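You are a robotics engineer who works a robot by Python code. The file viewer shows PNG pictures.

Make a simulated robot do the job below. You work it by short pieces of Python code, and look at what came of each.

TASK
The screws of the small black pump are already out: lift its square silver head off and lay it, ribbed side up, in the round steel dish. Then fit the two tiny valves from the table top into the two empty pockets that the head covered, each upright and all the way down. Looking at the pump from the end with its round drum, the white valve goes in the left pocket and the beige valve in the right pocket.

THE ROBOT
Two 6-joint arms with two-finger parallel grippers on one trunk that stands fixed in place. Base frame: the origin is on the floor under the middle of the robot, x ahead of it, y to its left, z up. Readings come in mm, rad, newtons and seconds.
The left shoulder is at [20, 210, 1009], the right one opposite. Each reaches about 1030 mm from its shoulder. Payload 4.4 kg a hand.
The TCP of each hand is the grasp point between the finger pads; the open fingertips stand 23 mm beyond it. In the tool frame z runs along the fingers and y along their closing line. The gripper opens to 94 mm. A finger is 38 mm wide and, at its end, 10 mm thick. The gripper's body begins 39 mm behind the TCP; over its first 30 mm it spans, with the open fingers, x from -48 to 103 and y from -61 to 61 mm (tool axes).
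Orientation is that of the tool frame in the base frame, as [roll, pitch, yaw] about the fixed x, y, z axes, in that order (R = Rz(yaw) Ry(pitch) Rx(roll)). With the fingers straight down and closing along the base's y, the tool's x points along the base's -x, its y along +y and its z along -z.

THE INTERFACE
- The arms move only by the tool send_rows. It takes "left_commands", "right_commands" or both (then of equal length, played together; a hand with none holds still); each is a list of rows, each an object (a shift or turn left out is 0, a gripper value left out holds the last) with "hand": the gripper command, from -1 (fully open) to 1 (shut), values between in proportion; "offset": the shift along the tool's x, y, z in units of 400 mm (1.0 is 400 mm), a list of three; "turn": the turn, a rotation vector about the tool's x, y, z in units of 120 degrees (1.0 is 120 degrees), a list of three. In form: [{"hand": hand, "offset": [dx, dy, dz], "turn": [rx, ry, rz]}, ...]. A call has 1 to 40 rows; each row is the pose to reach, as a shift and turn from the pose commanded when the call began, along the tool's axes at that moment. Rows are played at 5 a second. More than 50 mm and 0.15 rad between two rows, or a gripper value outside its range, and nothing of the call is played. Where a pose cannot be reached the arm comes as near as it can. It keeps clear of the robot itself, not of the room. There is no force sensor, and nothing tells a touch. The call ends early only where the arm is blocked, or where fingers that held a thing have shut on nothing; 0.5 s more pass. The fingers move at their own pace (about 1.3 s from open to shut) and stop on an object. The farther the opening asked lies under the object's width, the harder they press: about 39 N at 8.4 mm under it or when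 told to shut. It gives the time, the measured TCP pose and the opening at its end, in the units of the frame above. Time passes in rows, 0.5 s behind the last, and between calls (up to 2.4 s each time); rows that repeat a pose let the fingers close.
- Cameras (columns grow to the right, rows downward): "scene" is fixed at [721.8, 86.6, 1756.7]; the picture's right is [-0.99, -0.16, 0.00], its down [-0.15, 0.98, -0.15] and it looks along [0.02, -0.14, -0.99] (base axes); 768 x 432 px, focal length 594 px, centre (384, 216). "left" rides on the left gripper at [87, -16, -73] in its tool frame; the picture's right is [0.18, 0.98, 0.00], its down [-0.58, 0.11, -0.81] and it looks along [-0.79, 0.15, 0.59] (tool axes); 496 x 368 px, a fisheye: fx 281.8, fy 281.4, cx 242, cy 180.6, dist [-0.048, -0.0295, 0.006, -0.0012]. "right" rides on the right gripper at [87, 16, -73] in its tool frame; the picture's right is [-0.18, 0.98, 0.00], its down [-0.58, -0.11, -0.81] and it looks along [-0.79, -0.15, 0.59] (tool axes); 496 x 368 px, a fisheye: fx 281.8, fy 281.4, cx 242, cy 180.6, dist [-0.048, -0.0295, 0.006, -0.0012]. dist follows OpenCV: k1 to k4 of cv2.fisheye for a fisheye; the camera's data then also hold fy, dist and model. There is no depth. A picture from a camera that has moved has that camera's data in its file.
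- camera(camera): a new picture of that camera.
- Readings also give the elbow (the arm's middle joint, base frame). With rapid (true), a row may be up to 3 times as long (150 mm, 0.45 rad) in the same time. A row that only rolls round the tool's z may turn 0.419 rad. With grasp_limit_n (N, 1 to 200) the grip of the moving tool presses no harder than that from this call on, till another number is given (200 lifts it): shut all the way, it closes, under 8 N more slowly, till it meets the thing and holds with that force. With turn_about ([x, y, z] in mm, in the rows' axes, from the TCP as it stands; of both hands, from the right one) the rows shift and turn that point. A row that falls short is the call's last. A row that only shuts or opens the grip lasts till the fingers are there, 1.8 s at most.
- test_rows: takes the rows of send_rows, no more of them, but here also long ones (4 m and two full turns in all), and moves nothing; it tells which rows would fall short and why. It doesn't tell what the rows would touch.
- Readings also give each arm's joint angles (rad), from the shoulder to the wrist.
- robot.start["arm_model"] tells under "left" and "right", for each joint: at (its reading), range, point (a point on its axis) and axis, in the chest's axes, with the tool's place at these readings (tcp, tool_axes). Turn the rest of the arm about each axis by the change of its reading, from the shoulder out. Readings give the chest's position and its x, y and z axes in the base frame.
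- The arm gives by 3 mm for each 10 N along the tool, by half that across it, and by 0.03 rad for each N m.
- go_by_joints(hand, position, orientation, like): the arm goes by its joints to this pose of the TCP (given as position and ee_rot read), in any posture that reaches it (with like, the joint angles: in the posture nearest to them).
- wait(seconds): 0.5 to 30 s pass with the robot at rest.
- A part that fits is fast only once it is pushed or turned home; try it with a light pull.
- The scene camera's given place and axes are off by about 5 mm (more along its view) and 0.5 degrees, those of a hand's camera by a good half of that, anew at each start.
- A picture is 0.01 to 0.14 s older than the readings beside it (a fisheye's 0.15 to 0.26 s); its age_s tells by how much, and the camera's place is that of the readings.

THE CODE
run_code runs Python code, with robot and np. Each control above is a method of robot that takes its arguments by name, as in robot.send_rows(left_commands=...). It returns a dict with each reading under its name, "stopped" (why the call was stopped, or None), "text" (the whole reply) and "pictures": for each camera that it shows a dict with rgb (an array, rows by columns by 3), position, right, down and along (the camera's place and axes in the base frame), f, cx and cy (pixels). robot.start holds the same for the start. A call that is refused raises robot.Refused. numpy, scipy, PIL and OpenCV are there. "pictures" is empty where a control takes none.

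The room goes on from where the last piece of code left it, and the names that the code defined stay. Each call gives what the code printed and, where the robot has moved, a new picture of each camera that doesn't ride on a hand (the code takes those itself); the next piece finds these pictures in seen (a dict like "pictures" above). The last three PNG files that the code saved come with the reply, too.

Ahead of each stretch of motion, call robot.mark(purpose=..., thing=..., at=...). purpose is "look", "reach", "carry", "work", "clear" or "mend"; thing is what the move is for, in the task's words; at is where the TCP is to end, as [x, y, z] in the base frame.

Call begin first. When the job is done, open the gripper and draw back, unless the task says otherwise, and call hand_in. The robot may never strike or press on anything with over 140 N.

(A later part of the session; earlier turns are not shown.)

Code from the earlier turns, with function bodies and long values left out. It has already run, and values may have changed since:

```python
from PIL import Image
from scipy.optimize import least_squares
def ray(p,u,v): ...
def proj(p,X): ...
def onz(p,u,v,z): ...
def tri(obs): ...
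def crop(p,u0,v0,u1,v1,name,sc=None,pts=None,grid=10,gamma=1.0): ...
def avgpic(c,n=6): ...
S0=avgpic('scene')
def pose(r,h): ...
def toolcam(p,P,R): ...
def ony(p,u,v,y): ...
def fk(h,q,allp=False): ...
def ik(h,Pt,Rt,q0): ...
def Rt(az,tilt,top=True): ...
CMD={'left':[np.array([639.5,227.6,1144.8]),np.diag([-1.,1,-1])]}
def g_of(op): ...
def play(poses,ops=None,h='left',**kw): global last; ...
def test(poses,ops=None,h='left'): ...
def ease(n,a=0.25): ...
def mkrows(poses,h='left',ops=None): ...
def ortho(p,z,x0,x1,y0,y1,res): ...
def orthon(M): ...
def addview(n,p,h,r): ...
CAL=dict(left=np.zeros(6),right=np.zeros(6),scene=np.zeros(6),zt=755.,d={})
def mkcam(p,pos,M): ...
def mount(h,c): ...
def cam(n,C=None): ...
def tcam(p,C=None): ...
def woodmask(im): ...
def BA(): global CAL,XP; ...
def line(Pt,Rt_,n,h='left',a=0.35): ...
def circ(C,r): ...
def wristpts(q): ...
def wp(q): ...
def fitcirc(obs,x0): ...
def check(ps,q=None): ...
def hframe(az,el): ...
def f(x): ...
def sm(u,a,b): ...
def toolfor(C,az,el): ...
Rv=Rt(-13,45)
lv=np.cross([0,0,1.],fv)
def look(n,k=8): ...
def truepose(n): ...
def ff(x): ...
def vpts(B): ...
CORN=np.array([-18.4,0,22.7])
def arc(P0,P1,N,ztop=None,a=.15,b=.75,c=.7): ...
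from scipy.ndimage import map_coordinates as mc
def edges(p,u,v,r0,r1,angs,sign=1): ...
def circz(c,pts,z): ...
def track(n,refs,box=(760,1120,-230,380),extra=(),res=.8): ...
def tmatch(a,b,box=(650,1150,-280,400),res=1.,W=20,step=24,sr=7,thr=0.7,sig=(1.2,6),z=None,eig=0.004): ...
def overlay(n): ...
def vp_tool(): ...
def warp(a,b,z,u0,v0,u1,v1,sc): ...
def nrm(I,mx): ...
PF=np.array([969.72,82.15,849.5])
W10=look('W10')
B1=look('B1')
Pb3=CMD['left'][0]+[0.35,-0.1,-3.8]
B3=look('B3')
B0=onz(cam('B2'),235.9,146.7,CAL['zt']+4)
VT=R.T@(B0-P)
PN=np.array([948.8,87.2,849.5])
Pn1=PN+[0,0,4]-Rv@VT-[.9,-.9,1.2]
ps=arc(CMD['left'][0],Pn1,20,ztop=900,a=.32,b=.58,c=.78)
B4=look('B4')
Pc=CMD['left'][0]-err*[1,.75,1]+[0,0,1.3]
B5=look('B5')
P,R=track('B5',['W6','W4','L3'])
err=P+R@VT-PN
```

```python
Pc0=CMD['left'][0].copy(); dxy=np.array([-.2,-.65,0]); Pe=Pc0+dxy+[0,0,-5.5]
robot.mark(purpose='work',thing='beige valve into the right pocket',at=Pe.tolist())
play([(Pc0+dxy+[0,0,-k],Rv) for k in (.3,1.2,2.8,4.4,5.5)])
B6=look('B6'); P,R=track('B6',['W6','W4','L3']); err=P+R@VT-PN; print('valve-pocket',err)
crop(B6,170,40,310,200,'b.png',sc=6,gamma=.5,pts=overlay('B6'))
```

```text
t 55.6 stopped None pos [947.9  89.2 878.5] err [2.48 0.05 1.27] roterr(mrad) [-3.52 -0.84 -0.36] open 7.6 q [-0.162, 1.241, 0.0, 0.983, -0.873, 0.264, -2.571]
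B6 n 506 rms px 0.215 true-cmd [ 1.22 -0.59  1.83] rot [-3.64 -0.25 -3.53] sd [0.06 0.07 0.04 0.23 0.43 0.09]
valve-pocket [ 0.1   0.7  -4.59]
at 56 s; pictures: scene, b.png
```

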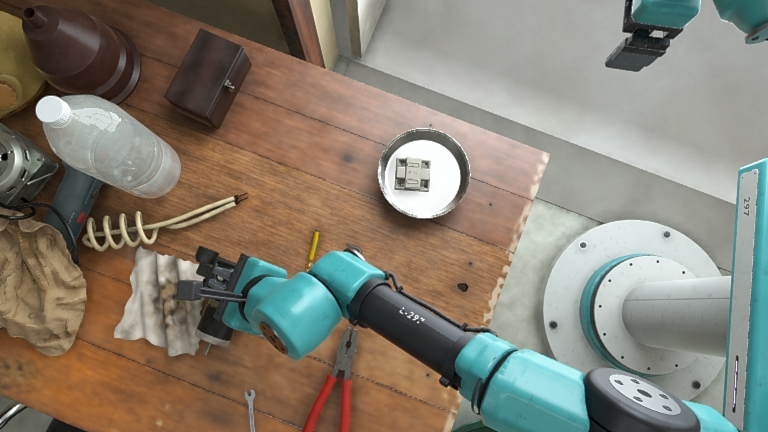

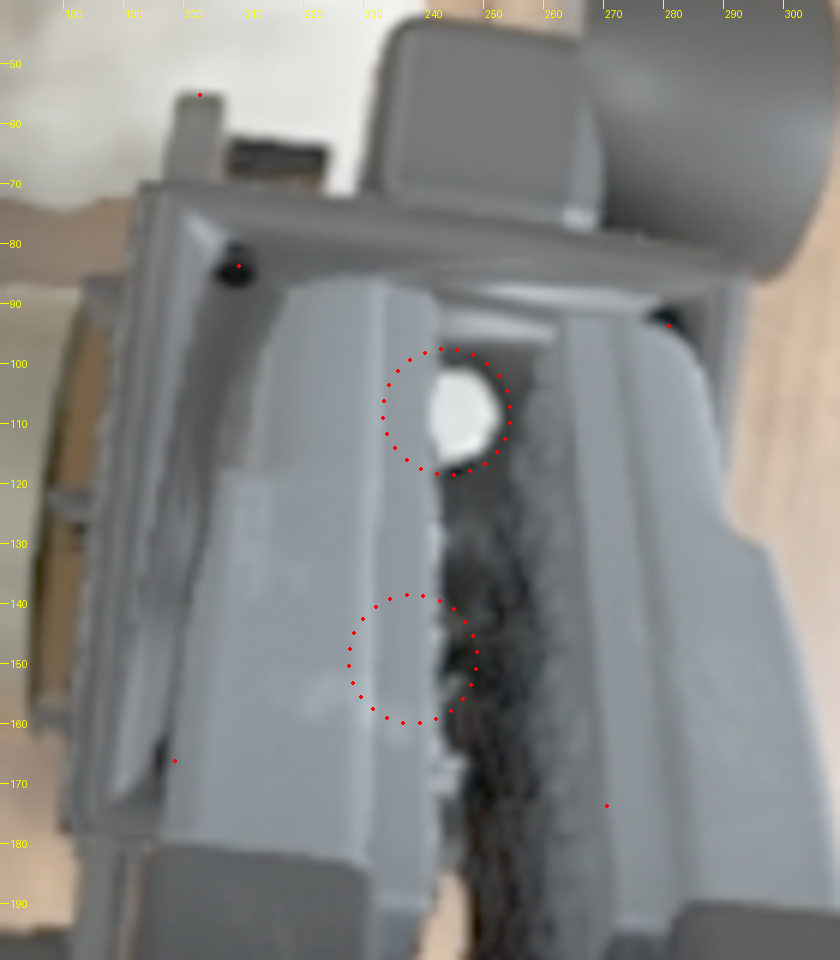

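```python
robot.mark(purpose='clear',thing='beige valve in the right pocket',at=Pe.tolist())
play([(Pe,Rv)],ops=[24])
B7=look('B7'); P,R=track('B7',['W6','W4','L3'])
crop(B7,200,85,290,180,'b.png',sc=10,gamma=.5,grid=5,pts=overlay('B7'))
```

```text
t 56.6 stopped None pos [947.7  88.8 878.5] err [ 2.28 -0.35  1.27] roterr(mrad) [-4.21 -0.68 -1.06] open 23.3 q [-0.162, 1.239, 0.0, 0.986, -0.878, 0.262, -2.566]
B7 n 501 rms px 0.191 true-cmd [ 0.93 -0.99  1.8 ] rot [-4.35 -1.39 -4.09] sd [0.06 0.07 0.04 0.24 0.44 0.08]
at 57 s; pictures: scene, b.png
```

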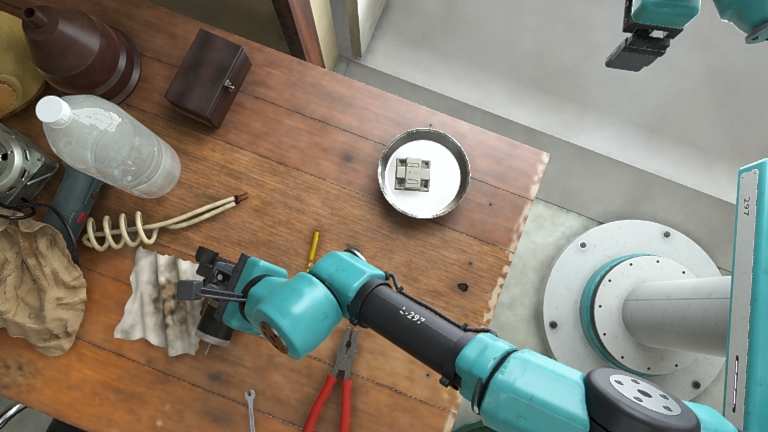

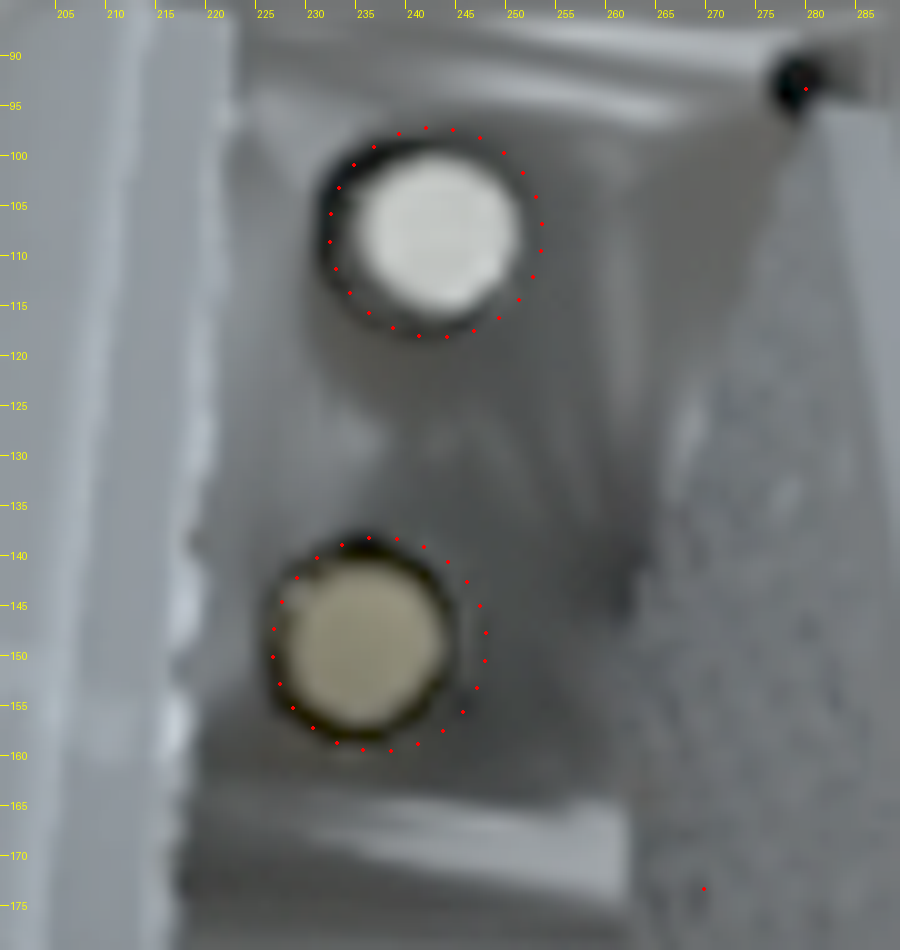

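```python
Pz=np.array([830,115,1000.])
ps=arc(CMD['left'][0],Pz,11,a=.12,b=1.); test(ps)
robot.mark(purpose='clear',thing='pump with both valves fitted',at=Pz.tolist())
play(ps,ops=[None]*3+[94]*8)
E1=look('E1'); P,R=track('E1',['L1','L2','W4']); S7=avgpic('scene')
u,v=proj(cam('E1'),(PF+PN)/2).round().astype(int)
crop(E1,u-38,max(0,v-36),u+38,v+38,'a.png',sc=12,gamma=.6,grid=5)
crop(S7,190,240,270,320,'b.png',sc=11,gamma=.6)
crop(S7,365,115,480,230,'c.png',sc=8)
def blob(p,X,c,r):
    u,v=proj(c,X); g=((p['rgb']/255.)**2.2).mean(2); V,U=np.indices(g.shape)
    for _ in range(4):
        m=np.hypot(U-u,V-v)<r; w=np.clip(g-.25*g[m].max(),0,None)*m; u,v=(w*U).sum()/w.sum(),(w*V).sum()/w.sum()
    return c,u,v
for nm,X in (('white',PF),('beige',PN)):
    a=blob(B7,X,cam('B7'),10); b=blob(E1,X,cam('E1'),5.5); c_=blob(S7,X,cam('S0'),4)
    print(nm,tri([a,b]),tri([a,c_]))
```

```text
every row is in reach
t 59.2 stopped None pos [831.4 114.1 999.7] err [ 1.4 -0.9 -0.3] roterr(mrad) [ 0.28 -3.76  1.02] open 94.1 q [-0.133, 0.815, 0.0, 1.604, -1.733, 0.187, -1.714]
E1 n 499 rms px 0.2 true-cmd [ 2.22 -1.4  -0.07] rot [-0.78 -4.16 -1.19] sd [0.24 0.12 0.16 0.3  1.   0.14]
white (array([969.64,  81.99, 848.95]), [0.1, 0.1]) (array([969.46,  82.14, 849.9 ]), [0.14, 0.14])
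beige (array([949.1 ,  87.59, 847.95]), [0.04, 0.04]) (array([949.07,  87.74, 847.91]), [0.11, 0.11])
at 59 s; pictures: scene, a.png, b.png, c.png
```

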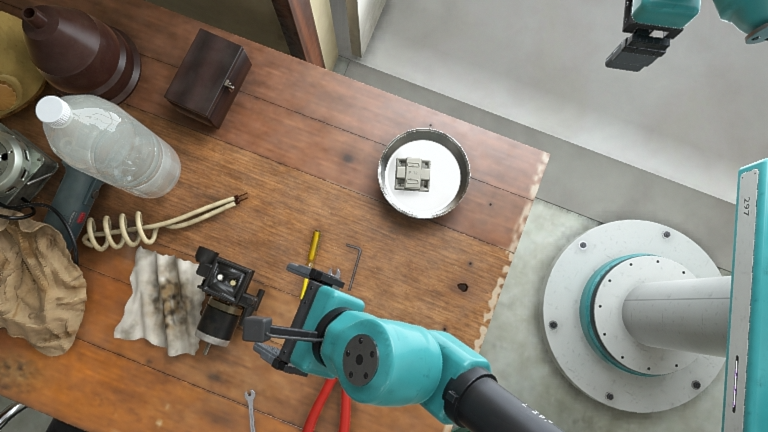

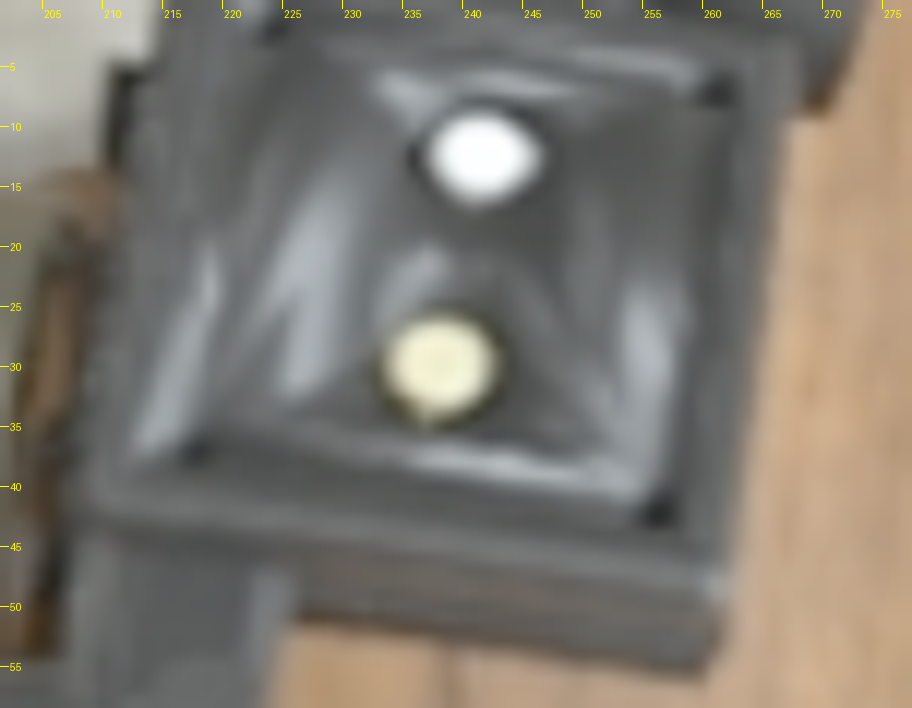

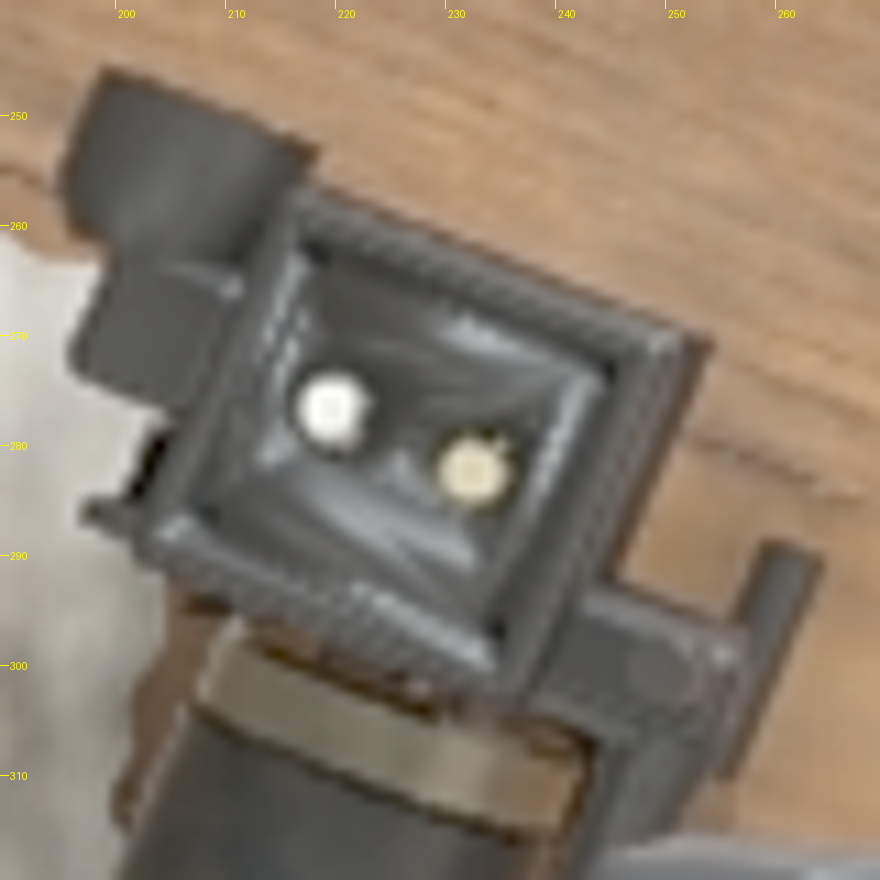

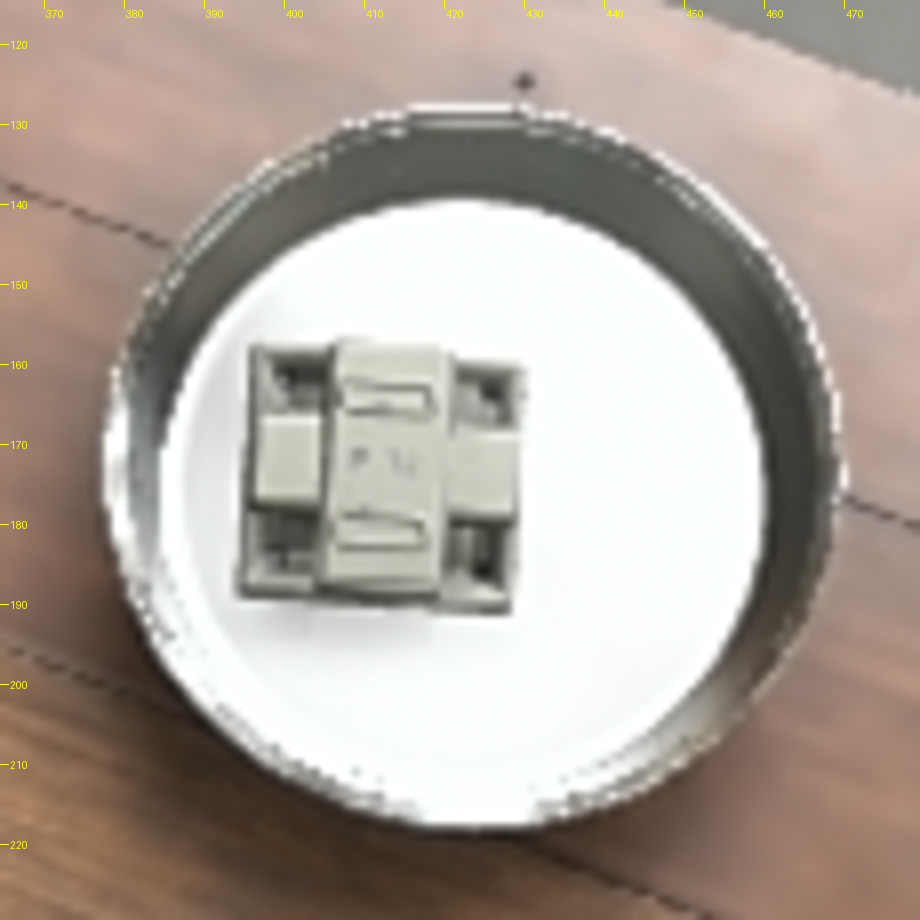

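```python
def contour(p,c,X,r,lev):
    u,v=proj(c,X); g=p['rgb'].astype(float).mean(2); top=mc(g,[[v],[u]],order=1)[0]; out=[]
    rs=np.arange(0,r,.05)
    for a in np.radians(np.arange(0,360,10)):
        pr=mc(g,[v+rs*np.sin(a),u+rs*np.cos(a)],order=3); k=np.argmax(pr<top*lev); out.append((u+rs[k]*np.cos(a),v+rs[k]*np.sin(a)))
    return out
for nm,X,vs in (('white',[969.6,82,849],[(B7,'B7',12),(E1,'E1',7),(S7,'S0',5)]),('white+side',[969.6,82,849],[(B7,'B7',12),(W10,'W10',12),(E1,'E1',7),(B1,'B1',11)]),('beige',[949.1,87.6,848],[(B7,'B7',12),(E1,'E1',7),(S7,'S0',5)])):
    for lev in (.6,.75,.85):
        ob=[(cam(n),contour(p,cam(n),X,r,lev)) for p,n,r in vs]
        o=least_squares(lambda x:[np.linalg.norm(onz(c,u,v,x[2])[:2]-x[:2])-x[3+i] for i,(c,e) in enumerate(ob) for u,v in e],X+[4]*len(ob),loss='soft_l1',f_scale=.2)
        print(nm,lev,o.x)
A=S0['rgb'].astype(float); B=S7['rgb'].astype(float); B*=np.median((A+1)/(B+1))
Image.fromarray(np.clip(np.abs(A-B)*3,0,255).astype(np.uint8)).resize((1152,648)).save('a.png')
```

```text
white 0.6 [969.56  82.1  849.1    3.75   3.96   4.03]
white 0.75 [969.56  82.1  849.2    3.52   3.53   3.63]
white 0.85 [969.55  82.09 849.27   3.35   3.19   3.33]
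white+side 0.6 [969.55  82.03 849.03   3.75   3.57   3.97   3.73]
white+side 0.75 [969.55  82.03 849.09   3.52   3.35   3.54   3.45]
white+side 0.85 [969.55  82.03 849.15   3.35   3.18   3.19   3.22]
beige 0.6 [948.89  87.82 848.65   3.74   4.11   4.19]
beige 0.75 [948.9   87.78 848.63   3.52   3.71   3.79]
beige 0.85 [948.91  87.75 848.59   3.34   3.43   3.5 ]
at 59 s; pictures: a.png
```

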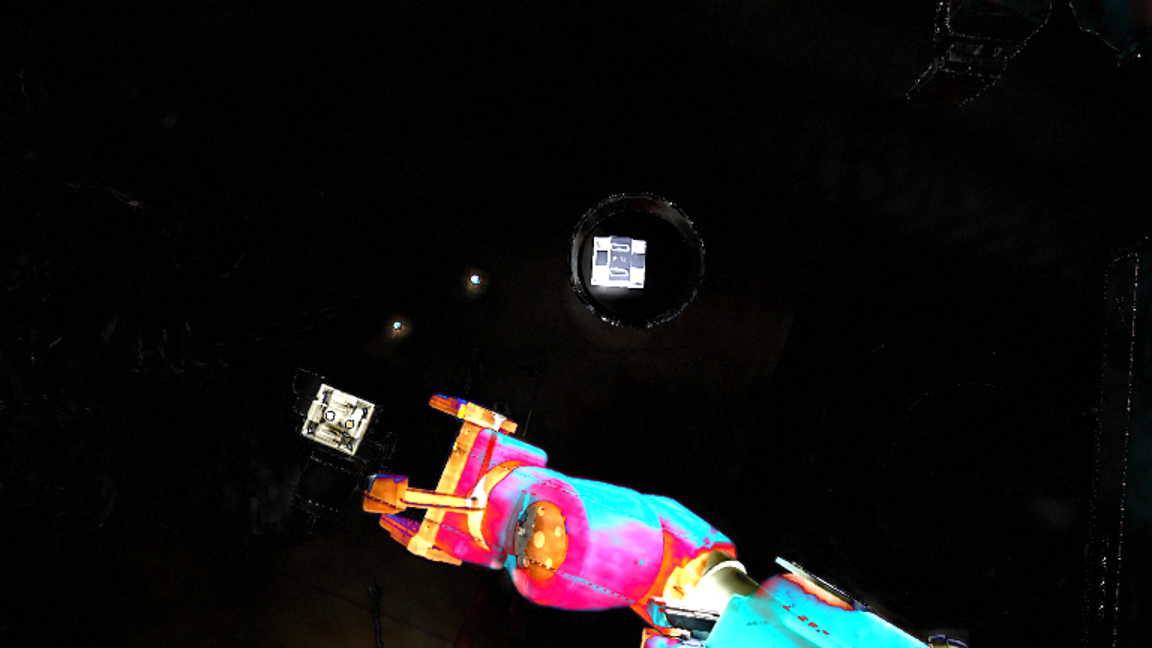

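Request:
hand_in()

```text
Handed in.
```

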